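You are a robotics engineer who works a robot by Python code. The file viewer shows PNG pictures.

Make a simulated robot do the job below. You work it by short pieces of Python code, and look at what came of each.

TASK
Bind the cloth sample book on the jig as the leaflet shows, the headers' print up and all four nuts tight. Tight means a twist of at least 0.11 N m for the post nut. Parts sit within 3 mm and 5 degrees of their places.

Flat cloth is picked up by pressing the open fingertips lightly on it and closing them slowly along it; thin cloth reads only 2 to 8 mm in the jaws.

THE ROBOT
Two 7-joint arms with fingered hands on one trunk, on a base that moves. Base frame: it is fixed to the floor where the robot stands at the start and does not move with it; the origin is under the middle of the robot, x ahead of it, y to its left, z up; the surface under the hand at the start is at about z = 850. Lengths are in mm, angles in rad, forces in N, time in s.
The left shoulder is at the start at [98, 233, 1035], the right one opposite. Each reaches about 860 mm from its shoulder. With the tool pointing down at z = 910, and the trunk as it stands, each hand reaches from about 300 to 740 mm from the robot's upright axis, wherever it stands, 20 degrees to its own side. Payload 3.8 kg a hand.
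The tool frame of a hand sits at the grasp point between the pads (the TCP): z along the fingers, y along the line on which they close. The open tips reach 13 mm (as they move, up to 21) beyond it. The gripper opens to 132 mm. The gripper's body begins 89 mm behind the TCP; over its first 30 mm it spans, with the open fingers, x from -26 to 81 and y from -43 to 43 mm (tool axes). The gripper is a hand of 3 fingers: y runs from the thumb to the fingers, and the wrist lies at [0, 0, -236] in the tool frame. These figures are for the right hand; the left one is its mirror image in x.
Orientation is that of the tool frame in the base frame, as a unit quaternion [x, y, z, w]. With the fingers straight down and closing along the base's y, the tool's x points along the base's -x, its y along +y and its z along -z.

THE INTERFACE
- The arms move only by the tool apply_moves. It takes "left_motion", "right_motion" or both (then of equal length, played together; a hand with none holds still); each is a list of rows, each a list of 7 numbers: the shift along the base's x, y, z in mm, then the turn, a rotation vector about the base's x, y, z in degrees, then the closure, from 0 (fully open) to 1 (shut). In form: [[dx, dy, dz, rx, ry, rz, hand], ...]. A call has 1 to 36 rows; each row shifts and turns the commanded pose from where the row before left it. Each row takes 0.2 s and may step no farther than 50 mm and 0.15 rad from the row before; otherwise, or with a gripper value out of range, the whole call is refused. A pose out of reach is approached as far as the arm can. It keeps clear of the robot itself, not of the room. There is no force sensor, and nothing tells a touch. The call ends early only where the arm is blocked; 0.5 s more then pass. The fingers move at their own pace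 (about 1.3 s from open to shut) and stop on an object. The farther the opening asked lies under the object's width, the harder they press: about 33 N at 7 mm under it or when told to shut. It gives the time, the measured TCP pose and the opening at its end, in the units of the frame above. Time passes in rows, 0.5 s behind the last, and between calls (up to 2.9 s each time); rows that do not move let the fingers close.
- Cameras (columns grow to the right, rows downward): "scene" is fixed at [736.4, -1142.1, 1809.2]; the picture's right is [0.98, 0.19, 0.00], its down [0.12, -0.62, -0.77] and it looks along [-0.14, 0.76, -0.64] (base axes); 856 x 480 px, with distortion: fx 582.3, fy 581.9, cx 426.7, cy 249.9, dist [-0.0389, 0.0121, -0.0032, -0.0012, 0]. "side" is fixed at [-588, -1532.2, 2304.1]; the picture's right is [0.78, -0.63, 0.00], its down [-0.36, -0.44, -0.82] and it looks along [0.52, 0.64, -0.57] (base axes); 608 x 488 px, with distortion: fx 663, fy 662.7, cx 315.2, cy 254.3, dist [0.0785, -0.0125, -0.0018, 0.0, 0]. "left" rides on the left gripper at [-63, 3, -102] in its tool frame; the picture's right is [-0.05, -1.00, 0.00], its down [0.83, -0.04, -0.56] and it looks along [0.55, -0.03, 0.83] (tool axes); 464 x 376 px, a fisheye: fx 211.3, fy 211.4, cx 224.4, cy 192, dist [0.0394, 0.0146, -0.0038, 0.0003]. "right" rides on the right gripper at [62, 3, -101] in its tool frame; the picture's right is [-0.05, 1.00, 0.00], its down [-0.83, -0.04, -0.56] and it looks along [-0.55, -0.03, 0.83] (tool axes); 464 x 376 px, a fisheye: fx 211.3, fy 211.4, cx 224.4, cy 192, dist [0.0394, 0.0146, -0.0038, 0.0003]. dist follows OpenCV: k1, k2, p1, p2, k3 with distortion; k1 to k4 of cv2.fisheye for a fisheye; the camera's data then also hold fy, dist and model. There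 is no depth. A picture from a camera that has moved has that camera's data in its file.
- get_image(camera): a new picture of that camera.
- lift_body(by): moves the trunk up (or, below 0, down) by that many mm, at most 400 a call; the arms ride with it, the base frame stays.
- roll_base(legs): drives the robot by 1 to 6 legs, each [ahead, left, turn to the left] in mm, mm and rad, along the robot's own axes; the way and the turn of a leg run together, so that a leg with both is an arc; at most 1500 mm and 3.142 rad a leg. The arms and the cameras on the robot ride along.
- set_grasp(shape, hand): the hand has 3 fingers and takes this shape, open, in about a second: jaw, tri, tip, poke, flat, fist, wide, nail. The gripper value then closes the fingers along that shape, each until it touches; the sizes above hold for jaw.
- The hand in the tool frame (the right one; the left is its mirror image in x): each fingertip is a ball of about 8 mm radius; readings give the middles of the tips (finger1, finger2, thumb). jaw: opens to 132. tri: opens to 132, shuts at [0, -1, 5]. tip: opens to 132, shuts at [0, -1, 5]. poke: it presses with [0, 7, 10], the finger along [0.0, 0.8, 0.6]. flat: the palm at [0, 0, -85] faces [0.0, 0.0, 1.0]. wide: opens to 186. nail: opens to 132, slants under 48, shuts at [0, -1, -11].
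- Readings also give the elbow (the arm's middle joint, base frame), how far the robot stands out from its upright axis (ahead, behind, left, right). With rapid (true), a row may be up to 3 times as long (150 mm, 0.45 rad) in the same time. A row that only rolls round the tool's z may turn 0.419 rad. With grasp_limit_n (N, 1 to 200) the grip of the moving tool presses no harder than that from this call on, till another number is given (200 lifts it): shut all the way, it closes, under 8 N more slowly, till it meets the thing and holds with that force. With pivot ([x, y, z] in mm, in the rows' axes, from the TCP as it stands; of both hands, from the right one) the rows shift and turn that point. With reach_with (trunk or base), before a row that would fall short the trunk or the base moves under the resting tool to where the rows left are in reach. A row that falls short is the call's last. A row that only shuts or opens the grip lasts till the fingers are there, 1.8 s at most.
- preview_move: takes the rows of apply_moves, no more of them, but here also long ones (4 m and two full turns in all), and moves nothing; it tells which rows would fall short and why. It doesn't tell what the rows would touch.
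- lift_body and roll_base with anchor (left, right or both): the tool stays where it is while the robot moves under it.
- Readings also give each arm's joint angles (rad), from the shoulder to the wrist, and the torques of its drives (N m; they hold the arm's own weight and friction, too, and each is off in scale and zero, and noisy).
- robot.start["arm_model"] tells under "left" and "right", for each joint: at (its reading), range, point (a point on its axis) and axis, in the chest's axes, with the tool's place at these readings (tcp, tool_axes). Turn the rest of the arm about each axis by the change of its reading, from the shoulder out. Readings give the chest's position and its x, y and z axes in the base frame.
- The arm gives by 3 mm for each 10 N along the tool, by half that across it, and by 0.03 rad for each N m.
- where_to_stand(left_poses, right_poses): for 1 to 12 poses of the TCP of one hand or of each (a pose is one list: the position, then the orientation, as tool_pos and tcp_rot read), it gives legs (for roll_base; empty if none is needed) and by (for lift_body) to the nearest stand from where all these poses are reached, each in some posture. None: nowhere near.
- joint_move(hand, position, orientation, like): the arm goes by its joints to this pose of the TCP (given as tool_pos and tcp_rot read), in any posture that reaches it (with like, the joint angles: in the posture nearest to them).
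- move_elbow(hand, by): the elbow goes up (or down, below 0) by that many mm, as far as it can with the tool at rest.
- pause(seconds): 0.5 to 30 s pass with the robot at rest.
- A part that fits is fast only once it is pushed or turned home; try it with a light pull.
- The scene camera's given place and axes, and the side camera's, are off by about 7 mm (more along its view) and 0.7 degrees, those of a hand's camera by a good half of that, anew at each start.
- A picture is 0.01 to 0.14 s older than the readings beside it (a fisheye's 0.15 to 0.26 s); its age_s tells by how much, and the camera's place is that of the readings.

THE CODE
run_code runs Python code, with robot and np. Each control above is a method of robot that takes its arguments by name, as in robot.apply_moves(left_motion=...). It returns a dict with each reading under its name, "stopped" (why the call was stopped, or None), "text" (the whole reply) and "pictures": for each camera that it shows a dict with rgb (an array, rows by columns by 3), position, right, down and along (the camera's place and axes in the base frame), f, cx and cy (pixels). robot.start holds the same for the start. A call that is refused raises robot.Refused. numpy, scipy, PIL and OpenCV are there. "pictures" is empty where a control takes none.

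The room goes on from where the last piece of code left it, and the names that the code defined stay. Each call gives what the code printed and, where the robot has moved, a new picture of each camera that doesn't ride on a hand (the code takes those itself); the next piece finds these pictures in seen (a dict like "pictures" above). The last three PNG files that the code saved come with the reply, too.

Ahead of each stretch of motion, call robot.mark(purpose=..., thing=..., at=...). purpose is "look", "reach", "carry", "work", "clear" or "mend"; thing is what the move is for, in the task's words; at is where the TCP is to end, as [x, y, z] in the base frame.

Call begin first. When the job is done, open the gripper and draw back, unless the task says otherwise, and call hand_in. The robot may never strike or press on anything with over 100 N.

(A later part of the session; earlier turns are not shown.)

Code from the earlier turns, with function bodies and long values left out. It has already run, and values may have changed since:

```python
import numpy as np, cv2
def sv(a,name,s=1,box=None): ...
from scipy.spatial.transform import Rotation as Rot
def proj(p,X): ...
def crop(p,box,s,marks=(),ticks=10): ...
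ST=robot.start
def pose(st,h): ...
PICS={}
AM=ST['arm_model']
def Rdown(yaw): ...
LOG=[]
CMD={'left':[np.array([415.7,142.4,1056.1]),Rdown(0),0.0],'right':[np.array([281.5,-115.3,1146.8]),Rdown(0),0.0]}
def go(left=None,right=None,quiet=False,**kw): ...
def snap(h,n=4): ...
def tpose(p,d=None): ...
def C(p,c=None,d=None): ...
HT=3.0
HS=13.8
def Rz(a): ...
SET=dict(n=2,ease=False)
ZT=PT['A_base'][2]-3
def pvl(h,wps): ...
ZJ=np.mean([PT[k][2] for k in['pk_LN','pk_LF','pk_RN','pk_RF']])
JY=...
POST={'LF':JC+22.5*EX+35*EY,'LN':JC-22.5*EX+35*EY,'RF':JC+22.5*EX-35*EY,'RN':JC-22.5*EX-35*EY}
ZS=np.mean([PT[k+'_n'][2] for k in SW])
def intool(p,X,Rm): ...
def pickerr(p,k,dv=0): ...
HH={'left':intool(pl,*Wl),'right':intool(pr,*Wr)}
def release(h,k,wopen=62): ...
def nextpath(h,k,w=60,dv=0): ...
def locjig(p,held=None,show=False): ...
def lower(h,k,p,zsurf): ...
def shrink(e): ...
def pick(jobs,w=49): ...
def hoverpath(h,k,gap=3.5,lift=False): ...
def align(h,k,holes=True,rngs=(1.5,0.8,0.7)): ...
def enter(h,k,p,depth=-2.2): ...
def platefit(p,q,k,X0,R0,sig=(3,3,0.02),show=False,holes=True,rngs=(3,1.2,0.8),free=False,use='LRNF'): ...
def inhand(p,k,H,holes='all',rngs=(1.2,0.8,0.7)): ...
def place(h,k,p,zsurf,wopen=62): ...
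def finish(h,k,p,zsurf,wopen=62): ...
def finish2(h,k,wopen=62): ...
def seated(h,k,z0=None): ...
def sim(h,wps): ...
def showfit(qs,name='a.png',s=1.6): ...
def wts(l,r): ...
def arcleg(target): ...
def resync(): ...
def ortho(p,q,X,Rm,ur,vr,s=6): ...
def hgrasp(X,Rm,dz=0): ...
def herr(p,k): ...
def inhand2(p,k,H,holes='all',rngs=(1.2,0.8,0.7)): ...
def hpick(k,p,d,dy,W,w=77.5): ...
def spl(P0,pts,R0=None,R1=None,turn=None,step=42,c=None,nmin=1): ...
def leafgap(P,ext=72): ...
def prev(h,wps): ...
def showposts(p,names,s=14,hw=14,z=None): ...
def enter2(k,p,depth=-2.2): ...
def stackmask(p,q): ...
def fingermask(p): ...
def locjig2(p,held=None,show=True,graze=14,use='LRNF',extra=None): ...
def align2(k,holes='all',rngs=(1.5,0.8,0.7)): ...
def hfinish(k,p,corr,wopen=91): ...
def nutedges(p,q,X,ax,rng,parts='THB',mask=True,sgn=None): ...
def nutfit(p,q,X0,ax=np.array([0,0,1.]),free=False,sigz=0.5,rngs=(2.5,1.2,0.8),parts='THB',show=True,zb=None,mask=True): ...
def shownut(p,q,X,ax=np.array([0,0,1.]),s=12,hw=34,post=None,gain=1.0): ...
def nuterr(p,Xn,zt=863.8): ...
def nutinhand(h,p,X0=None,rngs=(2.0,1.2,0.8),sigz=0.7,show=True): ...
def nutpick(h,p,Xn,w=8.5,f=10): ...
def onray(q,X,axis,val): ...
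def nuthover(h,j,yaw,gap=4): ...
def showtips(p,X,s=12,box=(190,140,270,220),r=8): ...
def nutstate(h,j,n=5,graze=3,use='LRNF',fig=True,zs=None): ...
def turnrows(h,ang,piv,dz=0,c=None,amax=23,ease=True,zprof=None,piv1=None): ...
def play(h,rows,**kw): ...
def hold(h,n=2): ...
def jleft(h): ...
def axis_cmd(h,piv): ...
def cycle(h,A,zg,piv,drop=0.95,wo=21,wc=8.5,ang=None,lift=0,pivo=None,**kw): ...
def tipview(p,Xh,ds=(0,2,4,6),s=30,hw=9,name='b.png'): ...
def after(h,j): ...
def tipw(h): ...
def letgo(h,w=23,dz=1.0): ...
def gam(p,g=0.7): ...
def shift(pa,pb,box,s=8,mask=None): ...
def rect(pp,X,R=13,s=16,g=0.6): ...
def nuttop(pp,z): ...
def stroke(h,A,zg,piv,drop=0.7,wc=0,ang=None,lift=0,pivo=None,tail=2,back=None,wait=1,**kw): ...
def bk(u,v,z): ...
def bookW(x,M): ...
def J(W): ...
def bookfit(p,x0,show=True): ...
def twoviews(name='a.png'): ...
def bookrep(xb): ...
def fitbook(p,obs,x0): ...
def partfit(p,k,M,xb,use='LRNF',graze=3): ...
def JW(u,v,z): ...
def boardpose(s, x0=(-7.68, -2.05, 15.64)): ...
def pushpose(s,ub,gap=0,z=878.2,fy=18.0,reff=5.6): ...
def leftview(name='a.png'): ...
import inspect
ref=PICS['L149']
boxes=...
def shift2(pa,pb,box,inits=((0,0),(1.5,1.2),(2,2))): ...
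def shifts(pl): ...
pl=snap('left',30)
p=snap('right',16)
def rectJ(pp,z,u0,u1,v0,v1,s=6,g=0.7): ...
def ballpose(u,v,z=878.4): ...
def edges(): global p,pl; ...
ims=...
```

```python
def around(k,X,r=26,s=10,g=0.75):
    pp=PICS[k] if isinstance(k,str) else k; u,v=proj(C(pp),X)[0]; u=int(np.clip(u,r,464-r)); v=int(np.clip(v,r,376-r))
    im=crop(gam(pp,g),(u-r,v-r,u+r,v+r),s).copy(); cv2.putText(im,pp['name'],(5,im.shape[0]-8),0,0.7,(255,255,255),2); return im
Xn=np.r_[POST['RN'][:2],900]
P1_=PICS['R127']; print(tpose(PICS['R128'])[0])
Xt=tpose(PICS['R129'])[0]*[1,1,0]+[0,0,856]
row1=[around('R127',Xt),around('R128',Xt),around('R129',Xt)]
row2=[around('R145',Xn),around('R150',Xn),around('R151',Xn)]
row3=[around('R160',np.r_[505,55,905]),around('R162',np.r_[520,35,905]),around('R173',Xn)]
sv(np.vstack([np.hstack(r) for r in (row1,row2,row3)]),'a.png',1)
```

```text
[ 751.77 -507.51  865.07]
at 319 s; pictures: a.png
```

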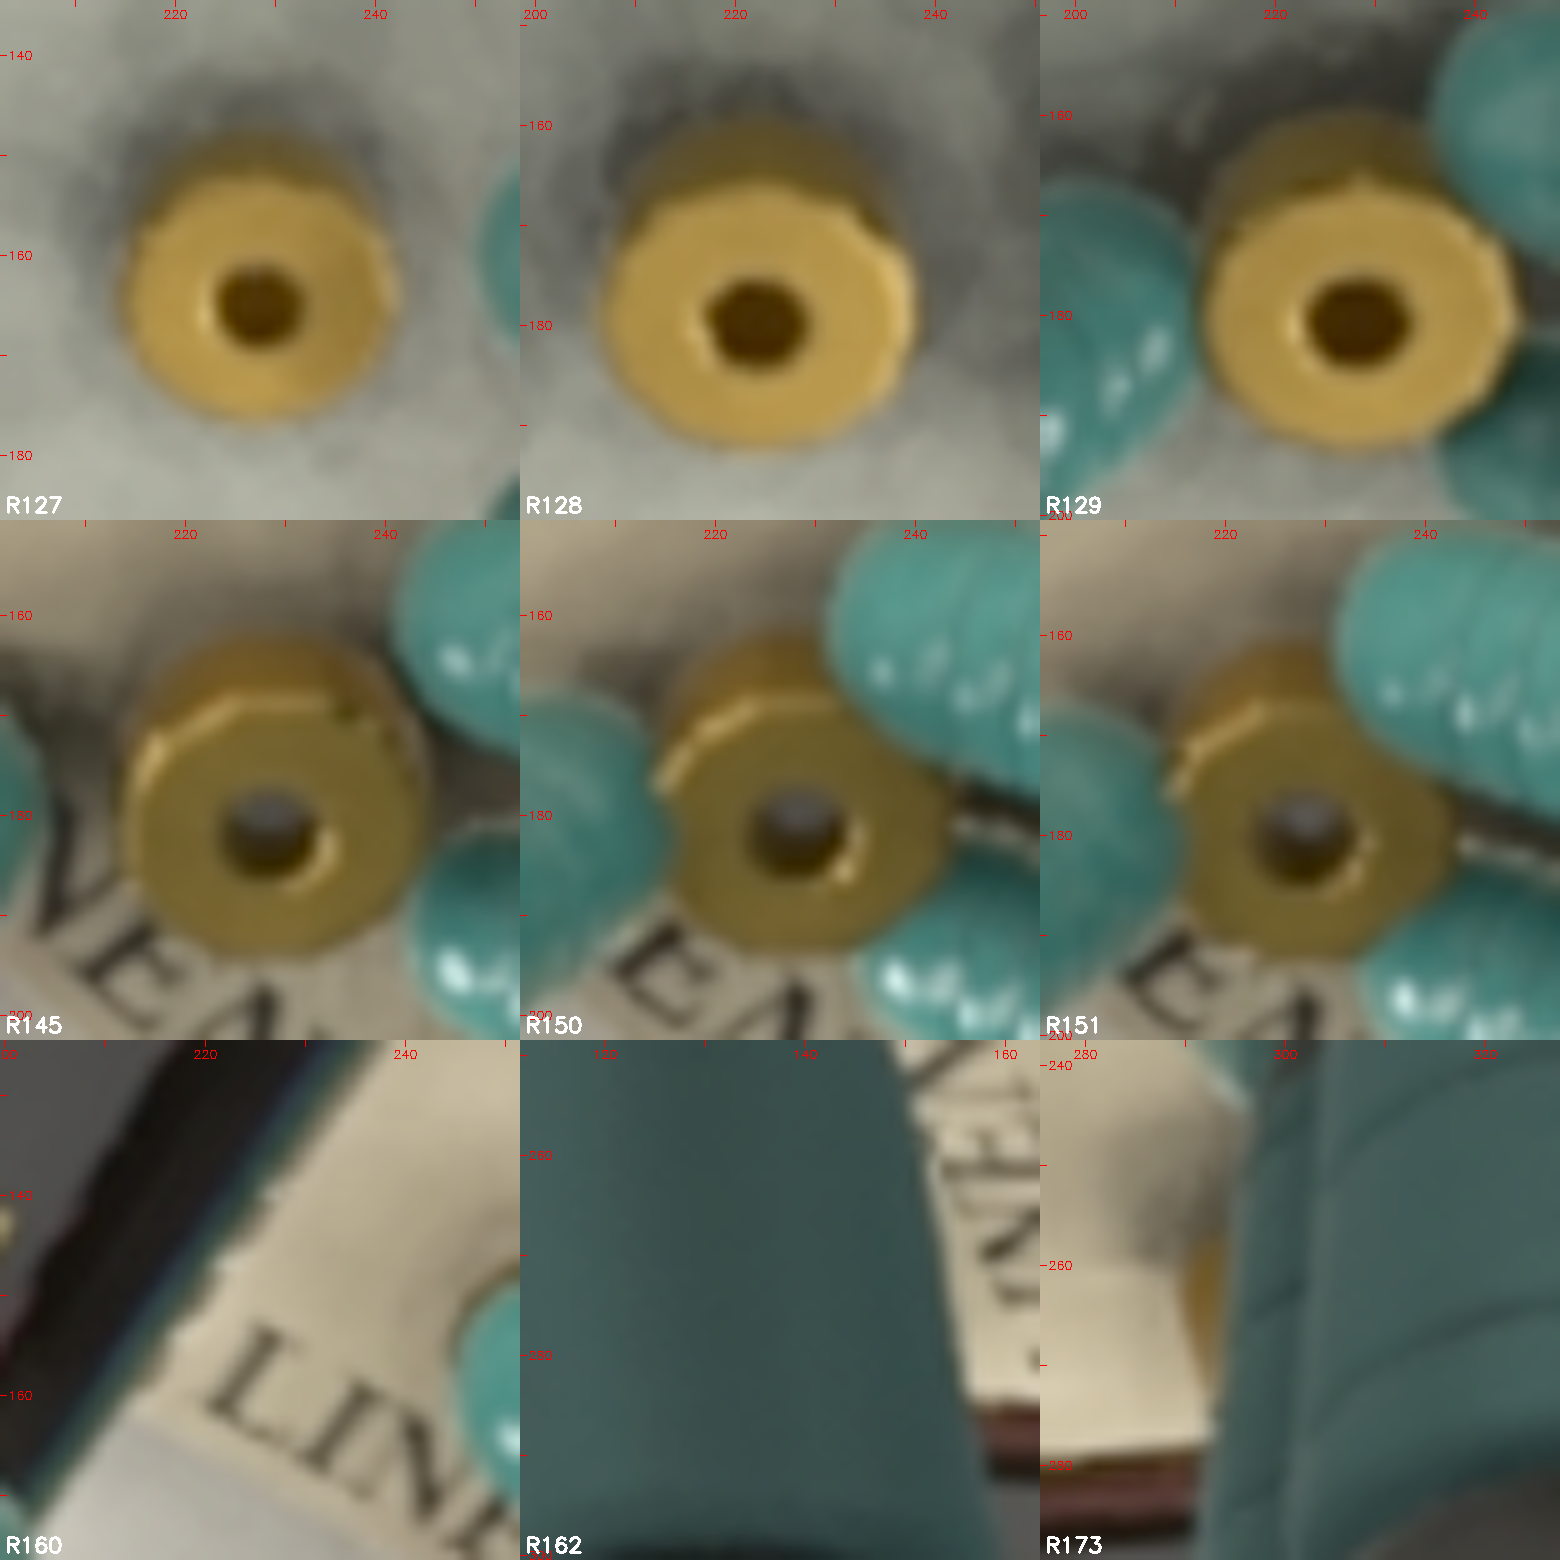

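```python
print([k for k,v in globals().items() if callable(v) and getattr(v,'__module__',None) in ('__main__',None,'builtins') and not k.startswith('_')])
print(type(AM), AM.keys() if hasattr(AM,'keys') else None); print(robot.start['arm_model']['right'])
print({k:v for k,v in ST.items() if k not in('text','pictures')})
```

```text
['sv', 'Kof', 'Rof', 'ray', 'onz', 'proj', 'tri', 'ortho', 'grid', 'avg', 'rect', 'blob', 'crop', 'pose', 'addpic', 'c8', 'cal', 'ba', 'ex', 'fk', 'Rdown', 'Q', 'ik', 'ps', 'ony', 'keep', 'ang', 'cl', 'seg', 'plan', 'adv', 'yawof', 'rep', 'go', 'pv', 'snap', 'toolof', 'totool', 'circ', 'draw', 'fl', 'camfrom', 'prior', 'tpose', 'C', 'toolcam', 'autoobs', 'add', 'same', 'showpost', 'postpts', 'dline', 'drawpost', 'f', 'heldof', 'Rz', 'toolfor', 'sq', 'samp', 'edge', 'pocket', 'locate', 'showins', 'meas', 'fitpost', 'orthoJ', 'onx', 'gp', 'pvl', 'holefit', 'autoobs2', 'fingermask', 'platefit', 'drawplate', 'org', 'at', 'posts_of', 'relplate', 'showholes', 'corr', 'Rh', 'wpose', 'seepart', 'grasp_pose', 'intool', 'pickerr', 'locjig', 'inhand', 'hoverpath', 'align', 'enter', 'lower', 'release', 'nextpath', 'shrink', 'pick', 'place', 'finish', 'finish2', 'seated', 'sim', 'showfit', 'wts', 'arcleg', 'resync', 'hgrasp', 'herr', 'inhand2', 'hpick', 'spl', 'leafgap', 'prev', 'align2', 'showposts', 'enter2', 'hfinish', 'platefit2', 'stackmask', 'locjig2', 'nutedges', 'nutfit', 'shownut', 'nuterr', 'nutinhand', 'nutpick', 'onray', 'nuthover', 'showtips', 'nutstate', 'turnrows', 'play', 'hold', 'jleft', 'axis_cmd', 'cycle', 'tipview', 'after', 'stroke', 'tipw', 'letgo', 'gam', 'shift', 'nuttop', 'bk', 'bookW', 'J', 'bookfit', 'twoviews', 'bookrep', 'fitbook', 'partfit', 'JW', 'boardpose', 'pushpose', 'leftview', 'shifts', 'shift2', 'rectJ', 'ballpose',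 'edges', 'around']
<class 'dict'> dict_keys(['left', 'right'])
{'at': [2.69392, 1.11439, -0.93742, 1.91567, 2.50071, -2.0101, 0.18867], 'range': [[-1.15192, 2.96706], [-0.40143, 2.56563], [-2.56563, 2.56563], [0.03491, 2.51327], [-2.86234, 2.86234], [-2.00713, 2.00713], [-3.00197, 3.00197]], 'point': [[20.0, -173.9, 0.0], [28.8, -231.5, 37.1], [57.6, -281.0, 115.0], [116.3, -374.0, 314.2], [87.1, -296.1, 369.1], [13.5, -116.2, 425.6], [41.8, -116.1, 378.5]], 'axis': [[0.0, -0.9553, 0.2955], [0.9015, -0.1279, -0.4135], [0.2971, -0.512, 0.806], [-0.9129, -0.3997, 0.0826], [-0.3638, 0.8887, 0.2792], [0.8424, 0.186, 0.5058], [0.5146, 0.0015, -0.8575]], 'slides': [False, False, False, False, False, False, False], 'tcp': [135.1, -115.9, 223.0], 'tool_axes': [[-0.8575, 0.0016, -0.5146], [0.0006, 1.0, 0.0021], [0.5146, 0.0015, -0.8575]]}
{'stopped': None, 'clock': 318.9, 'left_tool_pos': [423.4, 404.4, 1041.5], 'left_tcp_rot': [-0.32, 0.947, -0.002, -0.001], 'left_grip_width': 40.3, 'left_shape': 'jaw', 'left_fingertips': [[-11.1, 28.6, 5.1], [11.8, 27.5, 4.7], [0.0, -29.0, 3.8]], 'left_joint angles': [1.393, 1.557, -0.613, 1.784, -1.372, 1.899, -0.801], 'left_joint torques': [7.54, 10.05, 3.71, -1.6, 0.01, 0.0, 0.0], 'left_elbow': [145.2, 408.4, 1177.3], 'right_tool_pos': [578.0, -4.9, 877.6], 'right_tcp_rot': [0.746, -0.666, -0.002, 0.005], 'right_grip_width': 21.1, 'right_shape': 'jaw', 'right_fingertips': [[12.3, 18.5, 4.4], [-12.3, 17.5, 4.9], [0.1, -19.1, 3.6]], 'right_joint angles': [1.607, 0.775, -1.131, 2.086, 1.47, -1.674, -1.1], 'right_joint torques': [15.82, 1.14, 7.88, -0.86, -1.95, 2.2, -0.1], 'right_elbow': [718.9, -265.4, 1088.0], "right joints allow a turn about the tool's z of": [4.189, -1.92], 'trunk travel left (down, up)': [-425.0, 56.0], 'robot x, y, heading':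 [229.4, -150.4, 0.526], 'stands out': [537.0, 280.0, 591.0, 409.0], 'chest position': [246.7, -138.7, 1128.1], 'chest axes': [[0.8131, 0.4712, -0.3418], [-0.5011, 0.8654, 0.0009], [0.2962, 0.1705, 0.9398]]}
at 319 s; pictures: none, as the robot has not moved
```

```python
def chain(L,h):
    m=robot.start['arm_model'][h]; q=np.array(L[h+'_joint angles'])-np.array(m['at']); Rc=np.array(L['chest axes']).T; pc=np.array(L['chest position'])
    Rk=np.eye(3); tk=np.zeros(3); pts=[]; axs=[]; fr=[]
    for i in range(7):
        a=np.array(m['axis'][i]); pt=np.array(m['point'][i]); pts.append(pc+Rc@(Rk@pt+tk)); axs.append(Rc@Rk@a)
        Ri=Rot.from_rotvec(a*q[i]).as_matrix(); tk=Rk@(pt-Ri@pt)+tk; Rk=Rk@Ri; fr.append((Rc@Rk,pc+Rc@tk))
    tcp=pc+Rc@(Rk@np.array(m['tcp'])+tk)
    return np.array(pts),np.array(axs),fr,tcp
def gravreg(L,h):
    pts,axs,fr,tcp=chain(L,h); Y=np.zeros((7,28)); g=np.array([0,0,9.81])
    for j in range(7):
        for k in range(j,7):
            Rk,tk=fr[k]; w=np.cross(g,axs[j])  # tau=axis.((c-p)x mg)
            Y[j,4*k]=axs[j]@np.cross((tk-pts[j])/1000,g); Y[j,4*k+1:4*k+4]=[axs[j]@np.cross(Rk[:,i],g) for i in range(3)]
    return Y
GF={}
for h in('right','left'):
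    Ls=[L for L in LOG if h+'_joint angles' in L and 'chest axes' in L]
    Ys=np.array([gravreg(L,h) for L in Ls]); Ts=np.array([L[h+'_joint torques'] for L in Ls]); GF[h]=[]
    sd=[]
    for j in range(7):
        Aj=np.c_[Ys[:,j,:],np.ones(len(Ls))]; w=np.ones(len(Ls))
        for it in range(10):
            x=np.linalg.solve((Aj*w[:,None]).T@Aj+1e-3*np.eye(29),(Aj*w[:,None]).T@Ts[:,j]); r=Ts[:,j]-Aj@x; s=1.48*np.median(np.abs(r)); w=1/(1+(r/s/2)**2)
        GF[h].append(x); sd.append(s)
    GF[h+'sd']=np.array(sd); print(h,len(Ls),np.round(sd,2))
def force(L,h,at=(0,0,5)):
    Y=gravreg(L,h); r=np.array(L[h+'_joint torques'])-np.array([np.r_[Y[j],1]@GF[h][j] for j in range(7)])
    pts,axs,fr,tcp=chain(L,h); Rm=Rot.from_quat(L[h+'_tcp_rot']).as_matrix(); X=tcp+Rm@np.array(at)
    Jm=np.array([np.cross(axs[j],(X-pts[j])/1000) for j in range(7)]); w=1/GF[h+'sd']; w[6]=0
    F=np.linalg.lstsq(Jm*w[:,None],r*w,rcond=None)[0]; return F.round(1),r.round(2)
for L in LOG:
    if 'clock' in L and L['clock']>228 and 'right_tool_pos' in L:
        F,r=force(L,'right'); print(L['clock'],'F(jig axes)',(F@Rz(JY)).round(1),r)
```

```text
right 164 [0.21 0.28 0.09 0.12 0.02 0.03 0.01]
left 164 [0.24 0.32 0.19 0.28 0.04 0.04 0.04]
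229.0 F(jig axes) [-0.2  0.1  0.7] [-0.42  0.48  0.35  0.31  0.01  0.04  0.03]
230.5 F(jig axes) [ 1.  -0.   0.3] [ 0.23  0.92  0.07 -0.09 -0.19 -0.14  0.01]
231.4 F(jig axes) [ 0.7  0.1 -0.2] [ 0.06 -0.08 -0.04 -0.3  -0.17 -0.09 -0.  ]
234.8 F(jig axes) [0.5 0.3 0.1] [ 0.62 -0.27  0.03  0.12 -0.17 -0.02  0.05]
239.2 F(jig axes) [ 0.1 -0.   0. ] [ 0.2  -0.05 -0.01 -0.33 -0.01 -0.    0.05]
240.3 F(jig axes) [ 0.2 -0.3  1.1] [ 0.23 -0.21  0.27 -0.01  0.02 -0.09 -0.  ]
243.9 F(jig axes) [ 0.9 -0.   0.1] [ 0.    0.92  0.01  0.01 -0.19 -0.12 -0.03]
245.4 F(jig axes) [-0.1 -0.5  4.7] [ 1.9  -0.04  1.25  0.3   0.1  -0.1   0.04]
254.2 F(jig axes) [-0.7  1.5 -0.2] [ 0.79 -0.81  0.15 -0.07 -0.06  0.39 -0.03]
263.3 F(jig axes) [-1.5  0.1 -0.6] [-0.05 -0.19 -0.19  0.39  0.28  0.25 -0.01]
271.8 F(jig axes) [-0.2  0.2 -3.1] [-0.84  0.33 -0.97  0.01  0.    0.06  0.04]
273.7 F(jig axes) [-0.3 -0.1 -0.6] [ 0.05 -0.14 -0.21 -0.31  0.08  0.05 -0.02]
275.1 F(jig axes) [-0.1 -0.1 -1.8] [-0.31 -0.32 -0.61  0.17  0.03  0.    0.01]
283.0 F(jig axes) [ 0.1  1.  -4.4] [-0.55 -0.66 -1.25 -0.53 -0.17  0.17  0.04]
284.7 F(jig axes) [ 0.   0.1 -0.1] [-0.12  0.5   0.    0.19 -0.03  0.01 -0.03]
286.1 F(jig axes) [-0.2  0.2  0.7] [ 0.7  -0.1   0.2  -0.12  0.01  0.07  0.01]
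287.0 F(jig axes) [ 0.  -0.5  3.9] [ 1.56  0.58  1.04  0.04  0.09 -0.1  -0.  ]
288.6 F(jig axes) [0.  0.1 0.1] [-0.04 -0.35  0.06 -0.07 -0.01  0.01 -0.  ]
296.9 F(jig axes) [10.   1.1 -5.1] [ 0.16  3.54 -1.5  -2.39 -2.08 -1.24  0.03]
298.6 F(jig axes) [ 16.9 -11.3  -5.8] [-1.67  8.07 -4.26 -2.75 -1.6  -4.65  0.04]
300.5 F(jig axes) [ 0.3  1.1 -2.2] [-0.99  0.92 -0.41 -0.32 -0.21  0.17 -0.04]
301.8 F(jig axes) [ 4.  -2.4 -4.4] [-0.87  1.48 -2.01 -0.75 -0.38 -1.05 -0.  ]
303.5 F(jig axes) [-0.  -0.3  0.7] [ 0.16  0.23  0.16 -0.07  0.05 -0.06  0.03]
306.2 F(jig axes) [ 0.1  0.3 -0.9] [-0.18 -0.21 -0.18 -0.2  -0.06  0.01  0.05]
307.5 F(jig axes) [0.  0.  1.4] [ 0.2   0.98  0.34  0.4  -0.01 -0.    0.03]
311.0 F(jig axes) [ 0.3  2.2 -2.1] [-0.02  0.48 -0.05 -0.41 -0.46  0.27  0.05]
312.5 F(jig axes) [-0.3  1.6 -1.9] [ 0.05 -0.45 -0.17 -0.31 -0.26  0.3   0.01]
314.4 F(jig axes) [ 0.   1.7 -2. ] [-0.45 -0.18 -0.09 -0.28 -0.33  0.25 -0.02]
317.6 F(jig axes) [ 1.3  4.6 -1.4] [ 0.18 -0.37  0.77 -0.79 -0.78  0.85 -0.07]
318.9 F(jig axes) [ 3.  12.  -2.4] [ 1.74 -1.93  2.16 -1.54 -1.96  2.26 -0.14]
at 319 s; pictures: none, as the robot has not moved
```

```python
ims=[]
for k in ('R124','R130','R172','R175'):
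    im=rectJ(PICS[k],ZJ,-130,50,-100,-60,s=8); cv2.putText(im,k,(60,im.shape[0]-8),0,0.7,(255,255,255),2); ims.append(im); print(k,J(C(PICS[k])['position']).round())
sv(np.vstack(ims),'a.png',1)
sv(gam(p,0.8)['rgb'],'b.png',3)
```

```text
R124 [ -36. -103.  153.]
R130 [ 23. -29. 163.]
R172 [-122. -157.  125.]
R175 [   6. -161.  125.]
at 319 s; pictures: a.png, b.png
```

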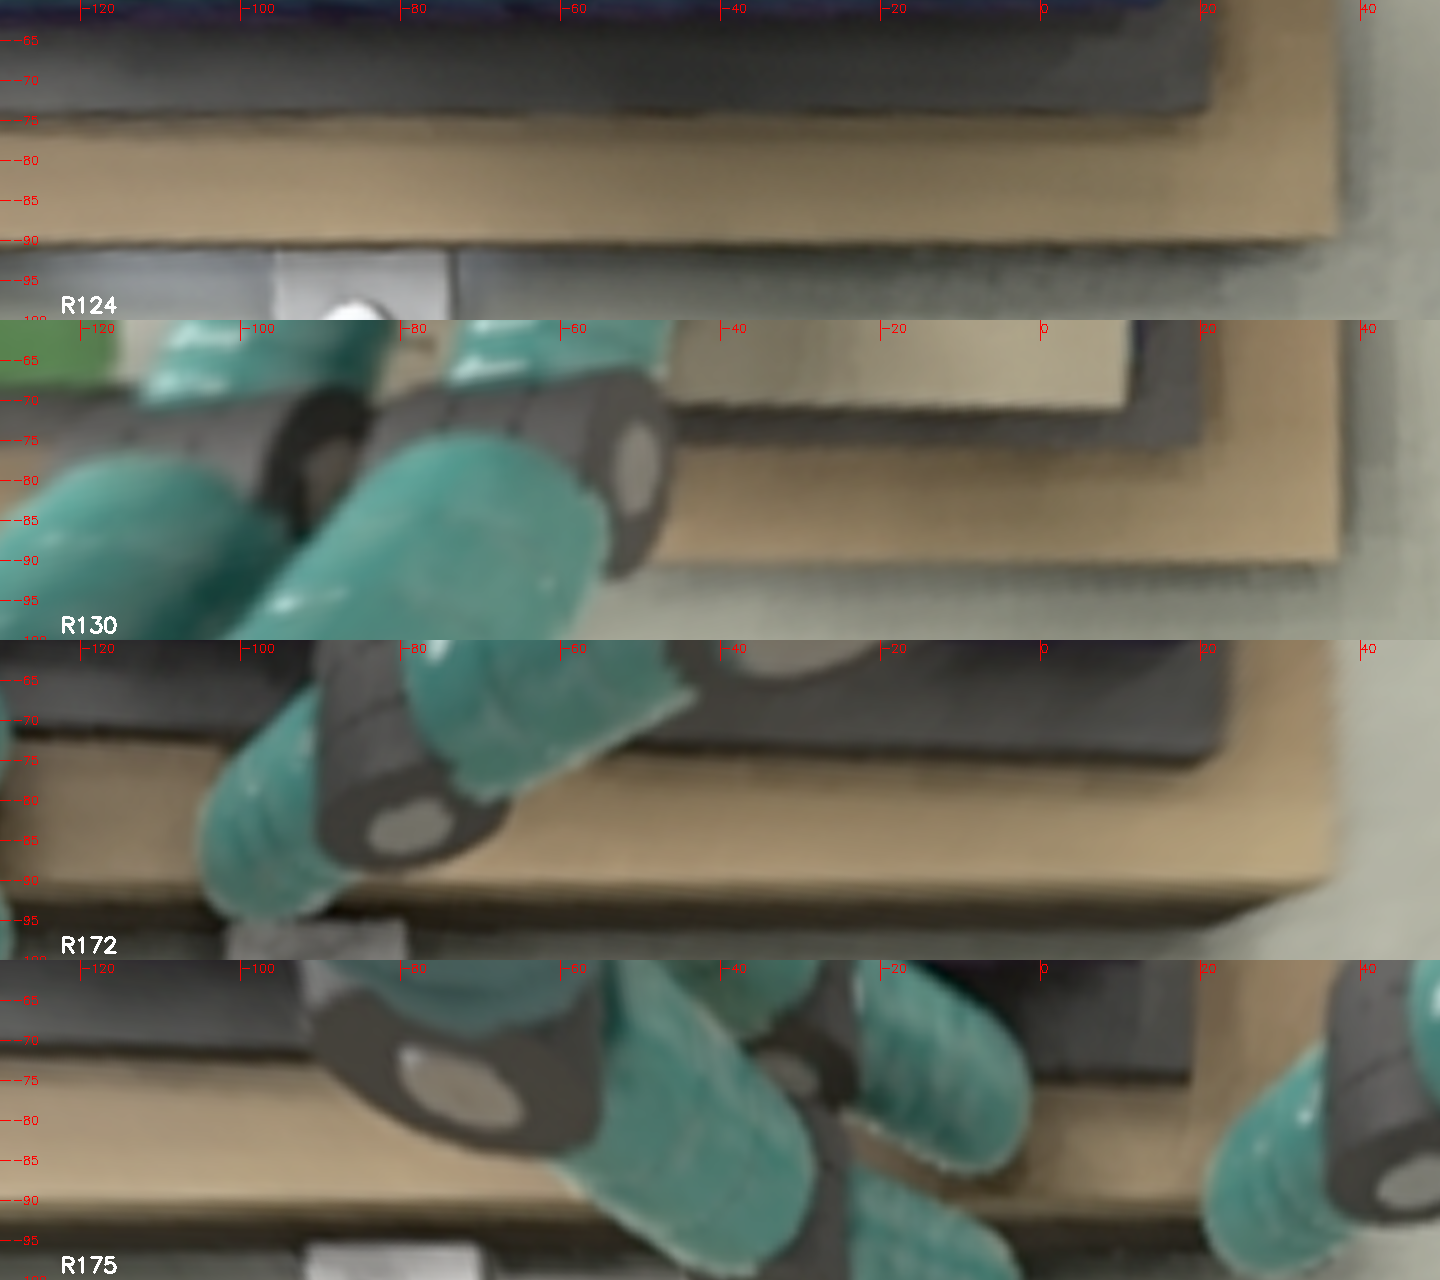

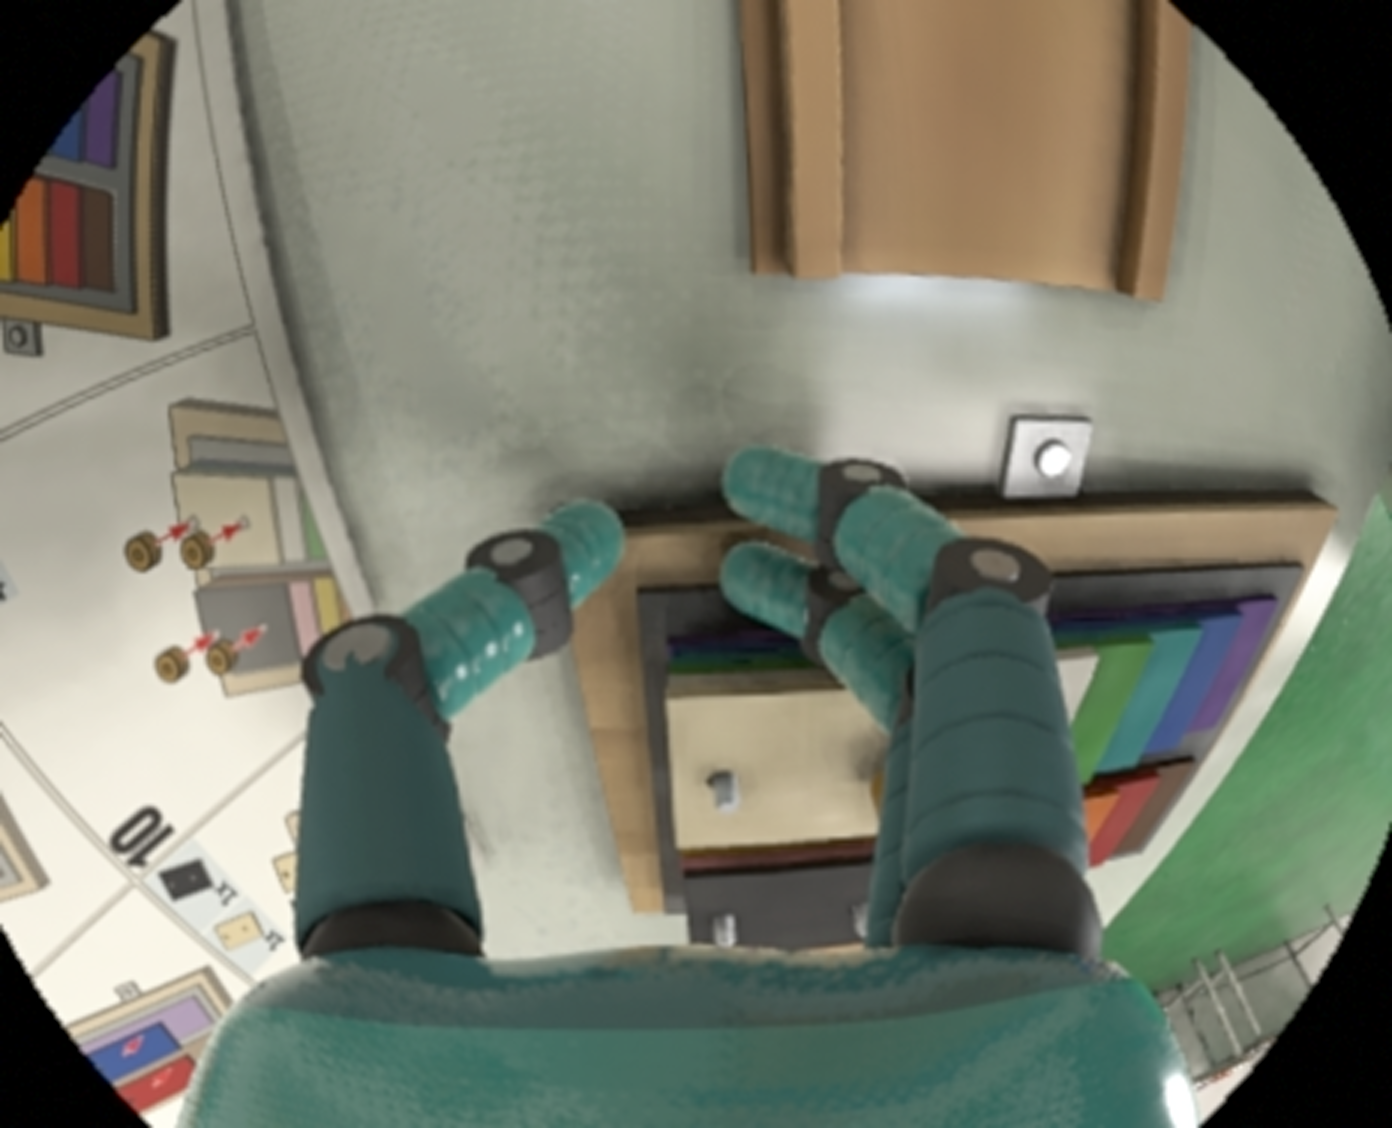

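```python
Rq=Rdown(JY)
def ballpose2(u,v,z=878.8): return JW(u,v,z)-Rq@np.array([12,18.4,0])
print(J(CMD['right'][0]),J(ballpose2(33,62)))
pvl('right',[dict(P=JW(14,-100,888)),dict(P=JW(36,-60,922),R=Rdown(JY+65)),dict(P=JW(48,10,922),R=Rdown(JY+20)),dict(P=ballpose2(36,62,895),R=Rq),dict(P=ballpose2(33,62))])
print(leafgap(JW(48,10,922)),leafgap(ballpose2(36,62,880)),leafgap(np.array(ST['right_elbow'])))
```

```text
[ 10.4  -91.    14.74] [45.   43.6  14.74]
every row is in reach
right fingertips at the last pose, as now bent (base frame): [[581.0, 155.0, 873.0], [605.0, 157.0, 873.0], [598.0, 118.0, 874.0]]
20.33385065140974 -1.352858905393532 48.01664191498763
at 319 s; pictures: scene, side
```

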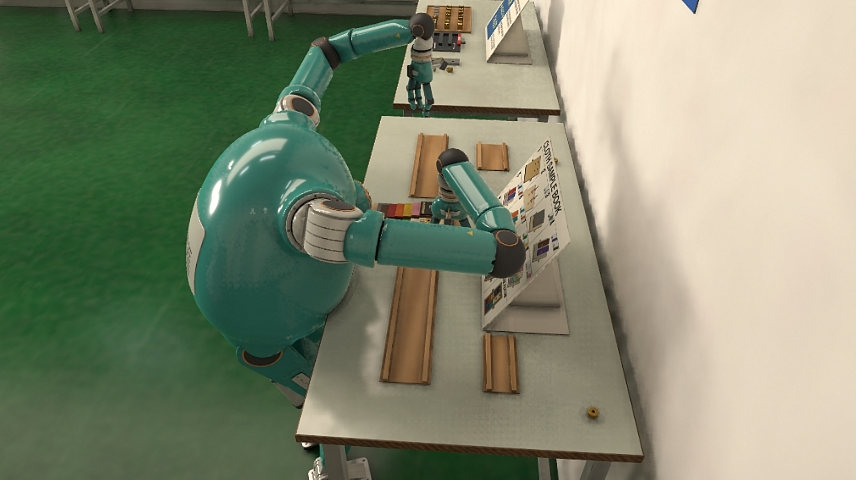

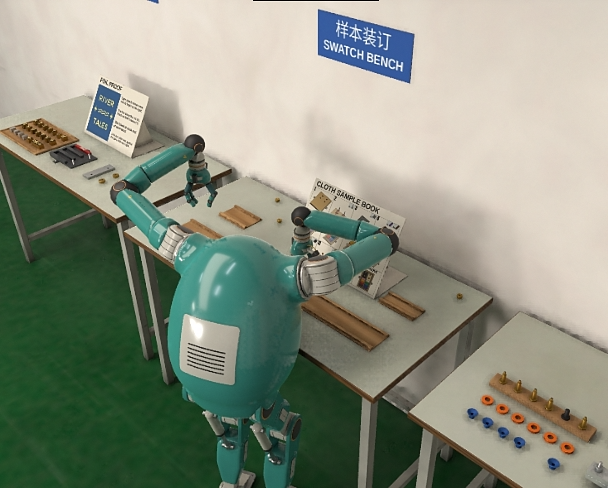

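```python
Pt=ballpose2(33.5,62,879.2)
robot.mark(purpose='mend',thing='back board (turn it back 1.5 degrees by its far edge)',at=[float(x) for x in ballpose2(27,62)])
P0,R0_,c0=CMD['right']
wp=[dict(P=JW(11,-99,884),n=1)]
wp+=spl(JW(11,-99,884),[JW(22,-92,915),JW(40,-30,926),JW(48,25,918),ballpose2(37,62,897)],R0=R0_,R1=Rq,step=22)
wp+=[dict(P=Pt,n=3),SET]
print([J(x).round().tolist() for x in sim('right',wp)])
go(right=wp)
def far():
    global p,pl
    p=snap('right',12); pl=snap('left',20)
    im=rectJ(p,ZJ+5,-70,50,-100,100,s=5)
    P,R=pose(ST,'right'); print('ball',J(P+R@np.array(ST['right_fingertips'][0])),'F',force(ST,'right')[0]@Rz(JY))
    s0=shift2(ref,pl,boxes['bracket'])[0][:2]
    for k in ('LFtip','LNtip','labelL','hdrRFL'): print(k,shift2(ref,pl,boxes[k])[0][:2]-s0)
    sv(np.hstack([crop(gam(ref,0.8),(330,130,440,240),7),crop(gam(pl,0.8),(330,130,440,240),7)]),'a.png')
    sv(np.hstack([im,cv2.resize(gam(p,0.8)['rgb'],(int(464*1000/376),1000),interpolation=cv2.INTER_CUBIC)]),'b.png',1)
far()
```

```text
[[11.0, -99.0, 20.0], [16.0, -98.0, 36.0], [22.0, -92.0, 51.0], [28.0, -78.0, 57.0], [33.0, -62.0, 60.0], [37.0, -46.0, 61.0], [40.0, -29.0, 62.0], [43.0, -13.0, 61.0], [45.0, 4.0, 59.0], [47.0, 20.0, 55.0], [49.0, 34.0, 47.0], [49.0, 44.0, 33.0], [48.0, 44.0, 30.0], [47.0, 44.0, 24.0], [46.0, 44.0, 18.0], [45.0, 44.0, 15.0], [45.0, 44.0, 15.0], [45.0, 44.0, 15.0]]
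right t 322.6 pos [595.9 137.8 878.8] err [-1.16  0.56 -0.4 ] rot err [ 0.24 -0.1  -0.35] yaw 6.8 w 21.4 tips [[12.3, 18.5, 4.4], [-12.3, 17.5, 4.9], [0.3, -20.6, 3.7]] q [1.737, 0.415, -1.15, 1.496, 1.401, -1.669, 0.251] tau [16.25, 3.07, 6.08, 1.05, 0.0, -0.03, 0.03] stop None
ball [32.24 62.89 10.39] F [0.01 0.1  0.1 ]
LFtip [1.24 1.2 ]
LNtip [1.3  1.46]
labelL [1.87 1.52]
hdrRFL [1.29 1.35]
at 323 s; pictures: scene, side, a.png, b.png
```

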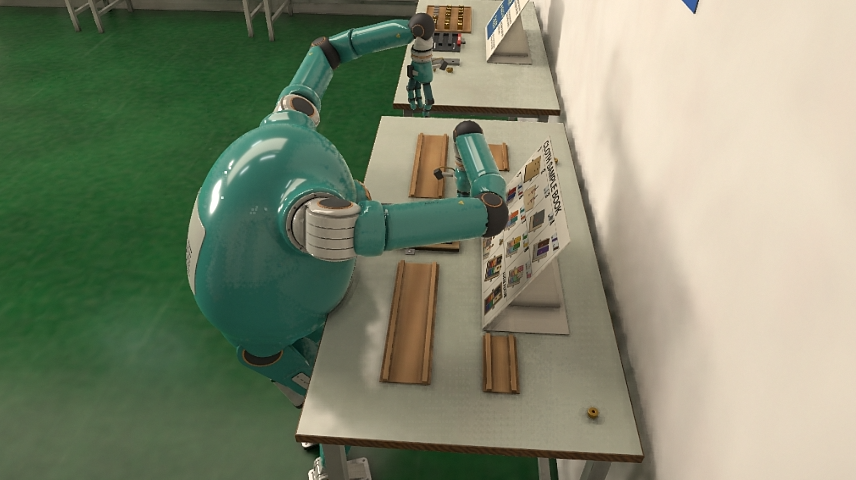

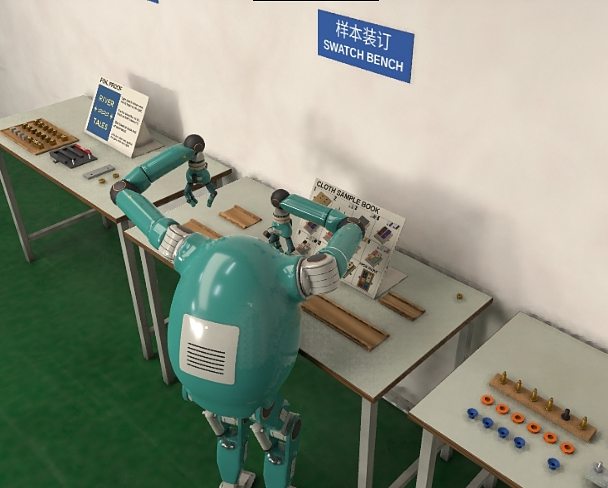

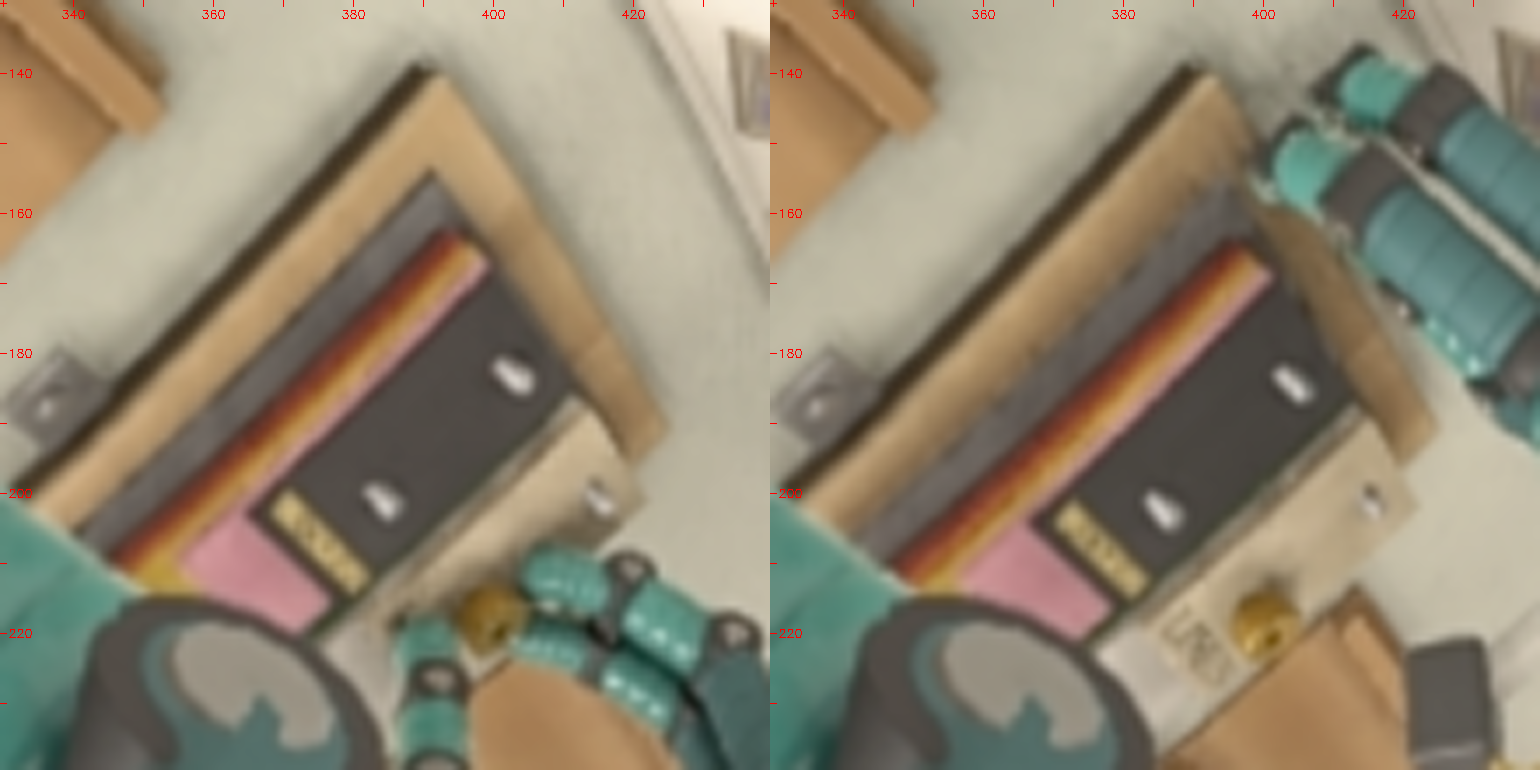

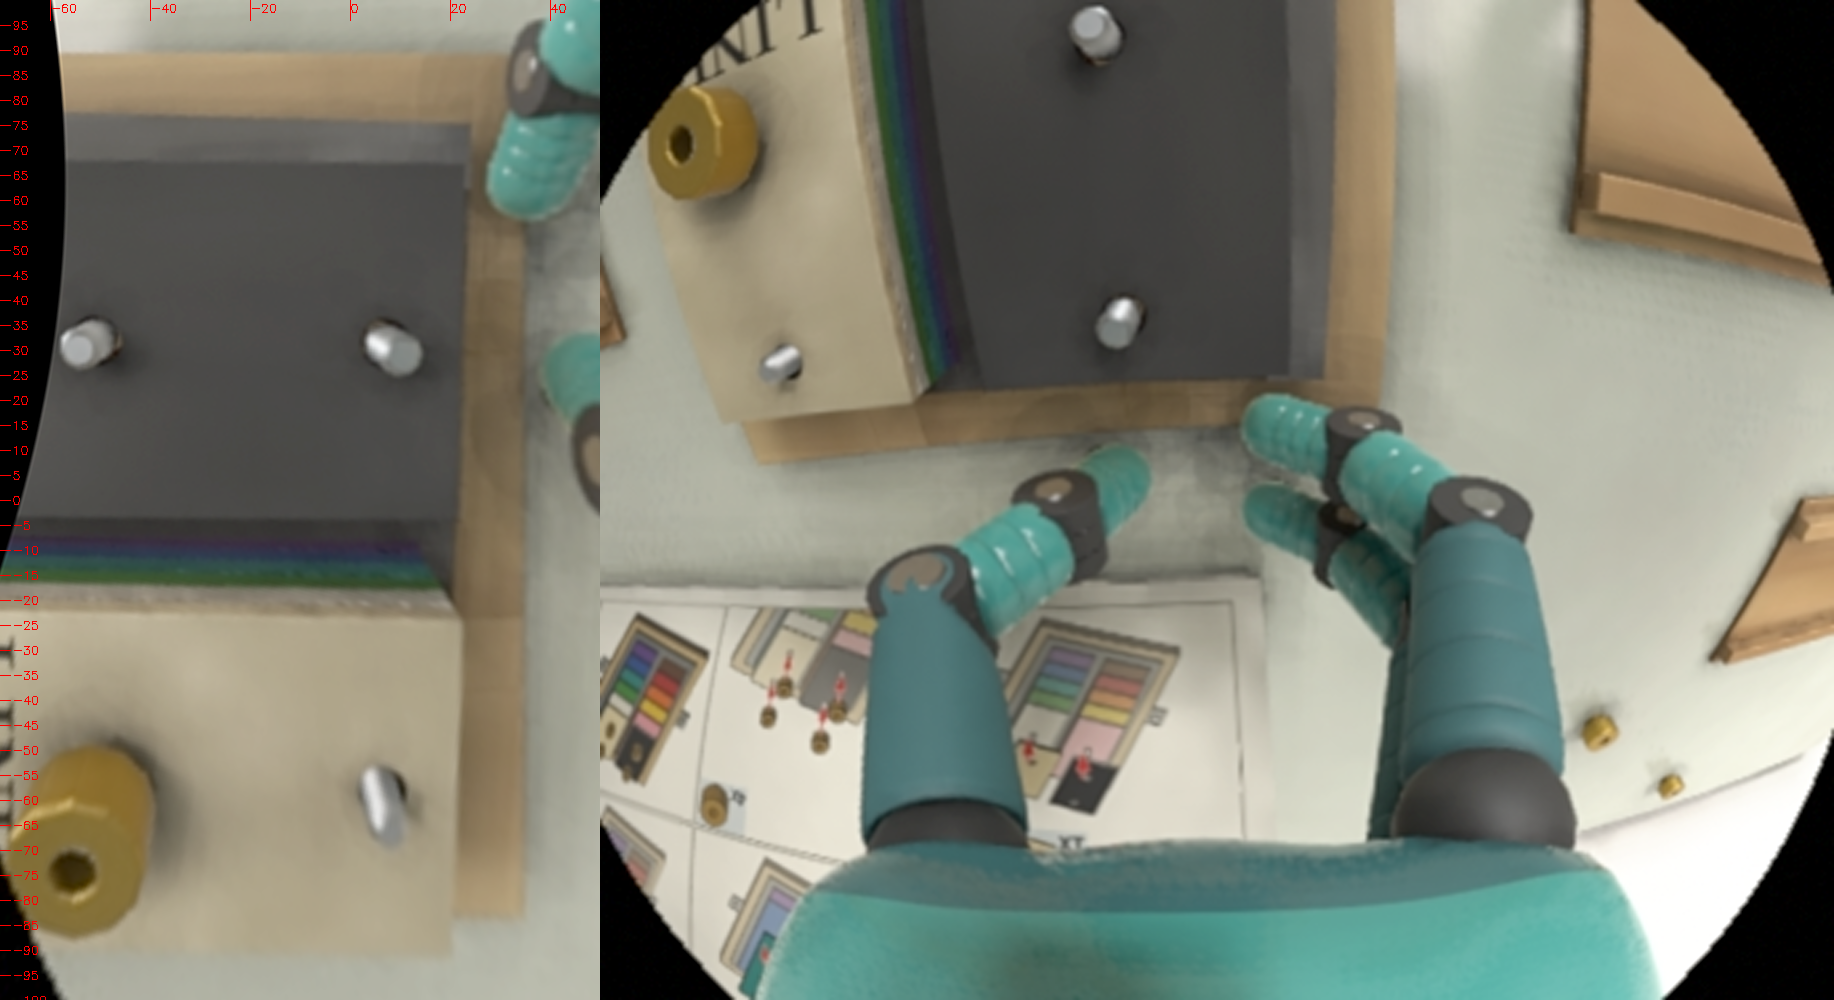

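```python
PICS['Rfar0']=p
go(right=[dict(P=ballpose2(28.5,62,878.9),n=5),SET]); far()
```

```text
right t 324.3 pos [593.4 136.2 879. ] err [ 1.3  -0.42  0.1 ] rot err [ 0.49 -0.43 -0.35] yaw 6.8 w 21.0 tips [[11.9, 18.6, 4.8], [-12.3, 17.5, 4.9], [0.3, -19.4, 3.9]] q [1.735, 0.415, -1.15, 1.508, 1.396, -1.669, 0.264] tau [15.38, 1.52, 5.72, 2.11, 1.04, 0.02, 0.1] stop None
ball [30.   61.73 10.18] F [-4.24 -0.88 -0.6 ]
LFtip [1.4  1.21]
LNtip [1.34 1.51]
labelL [1.9  1.57]
hdrRFL [1.35 1.18]
at 324 s; pictures: scene, side, a.png, b.png
```

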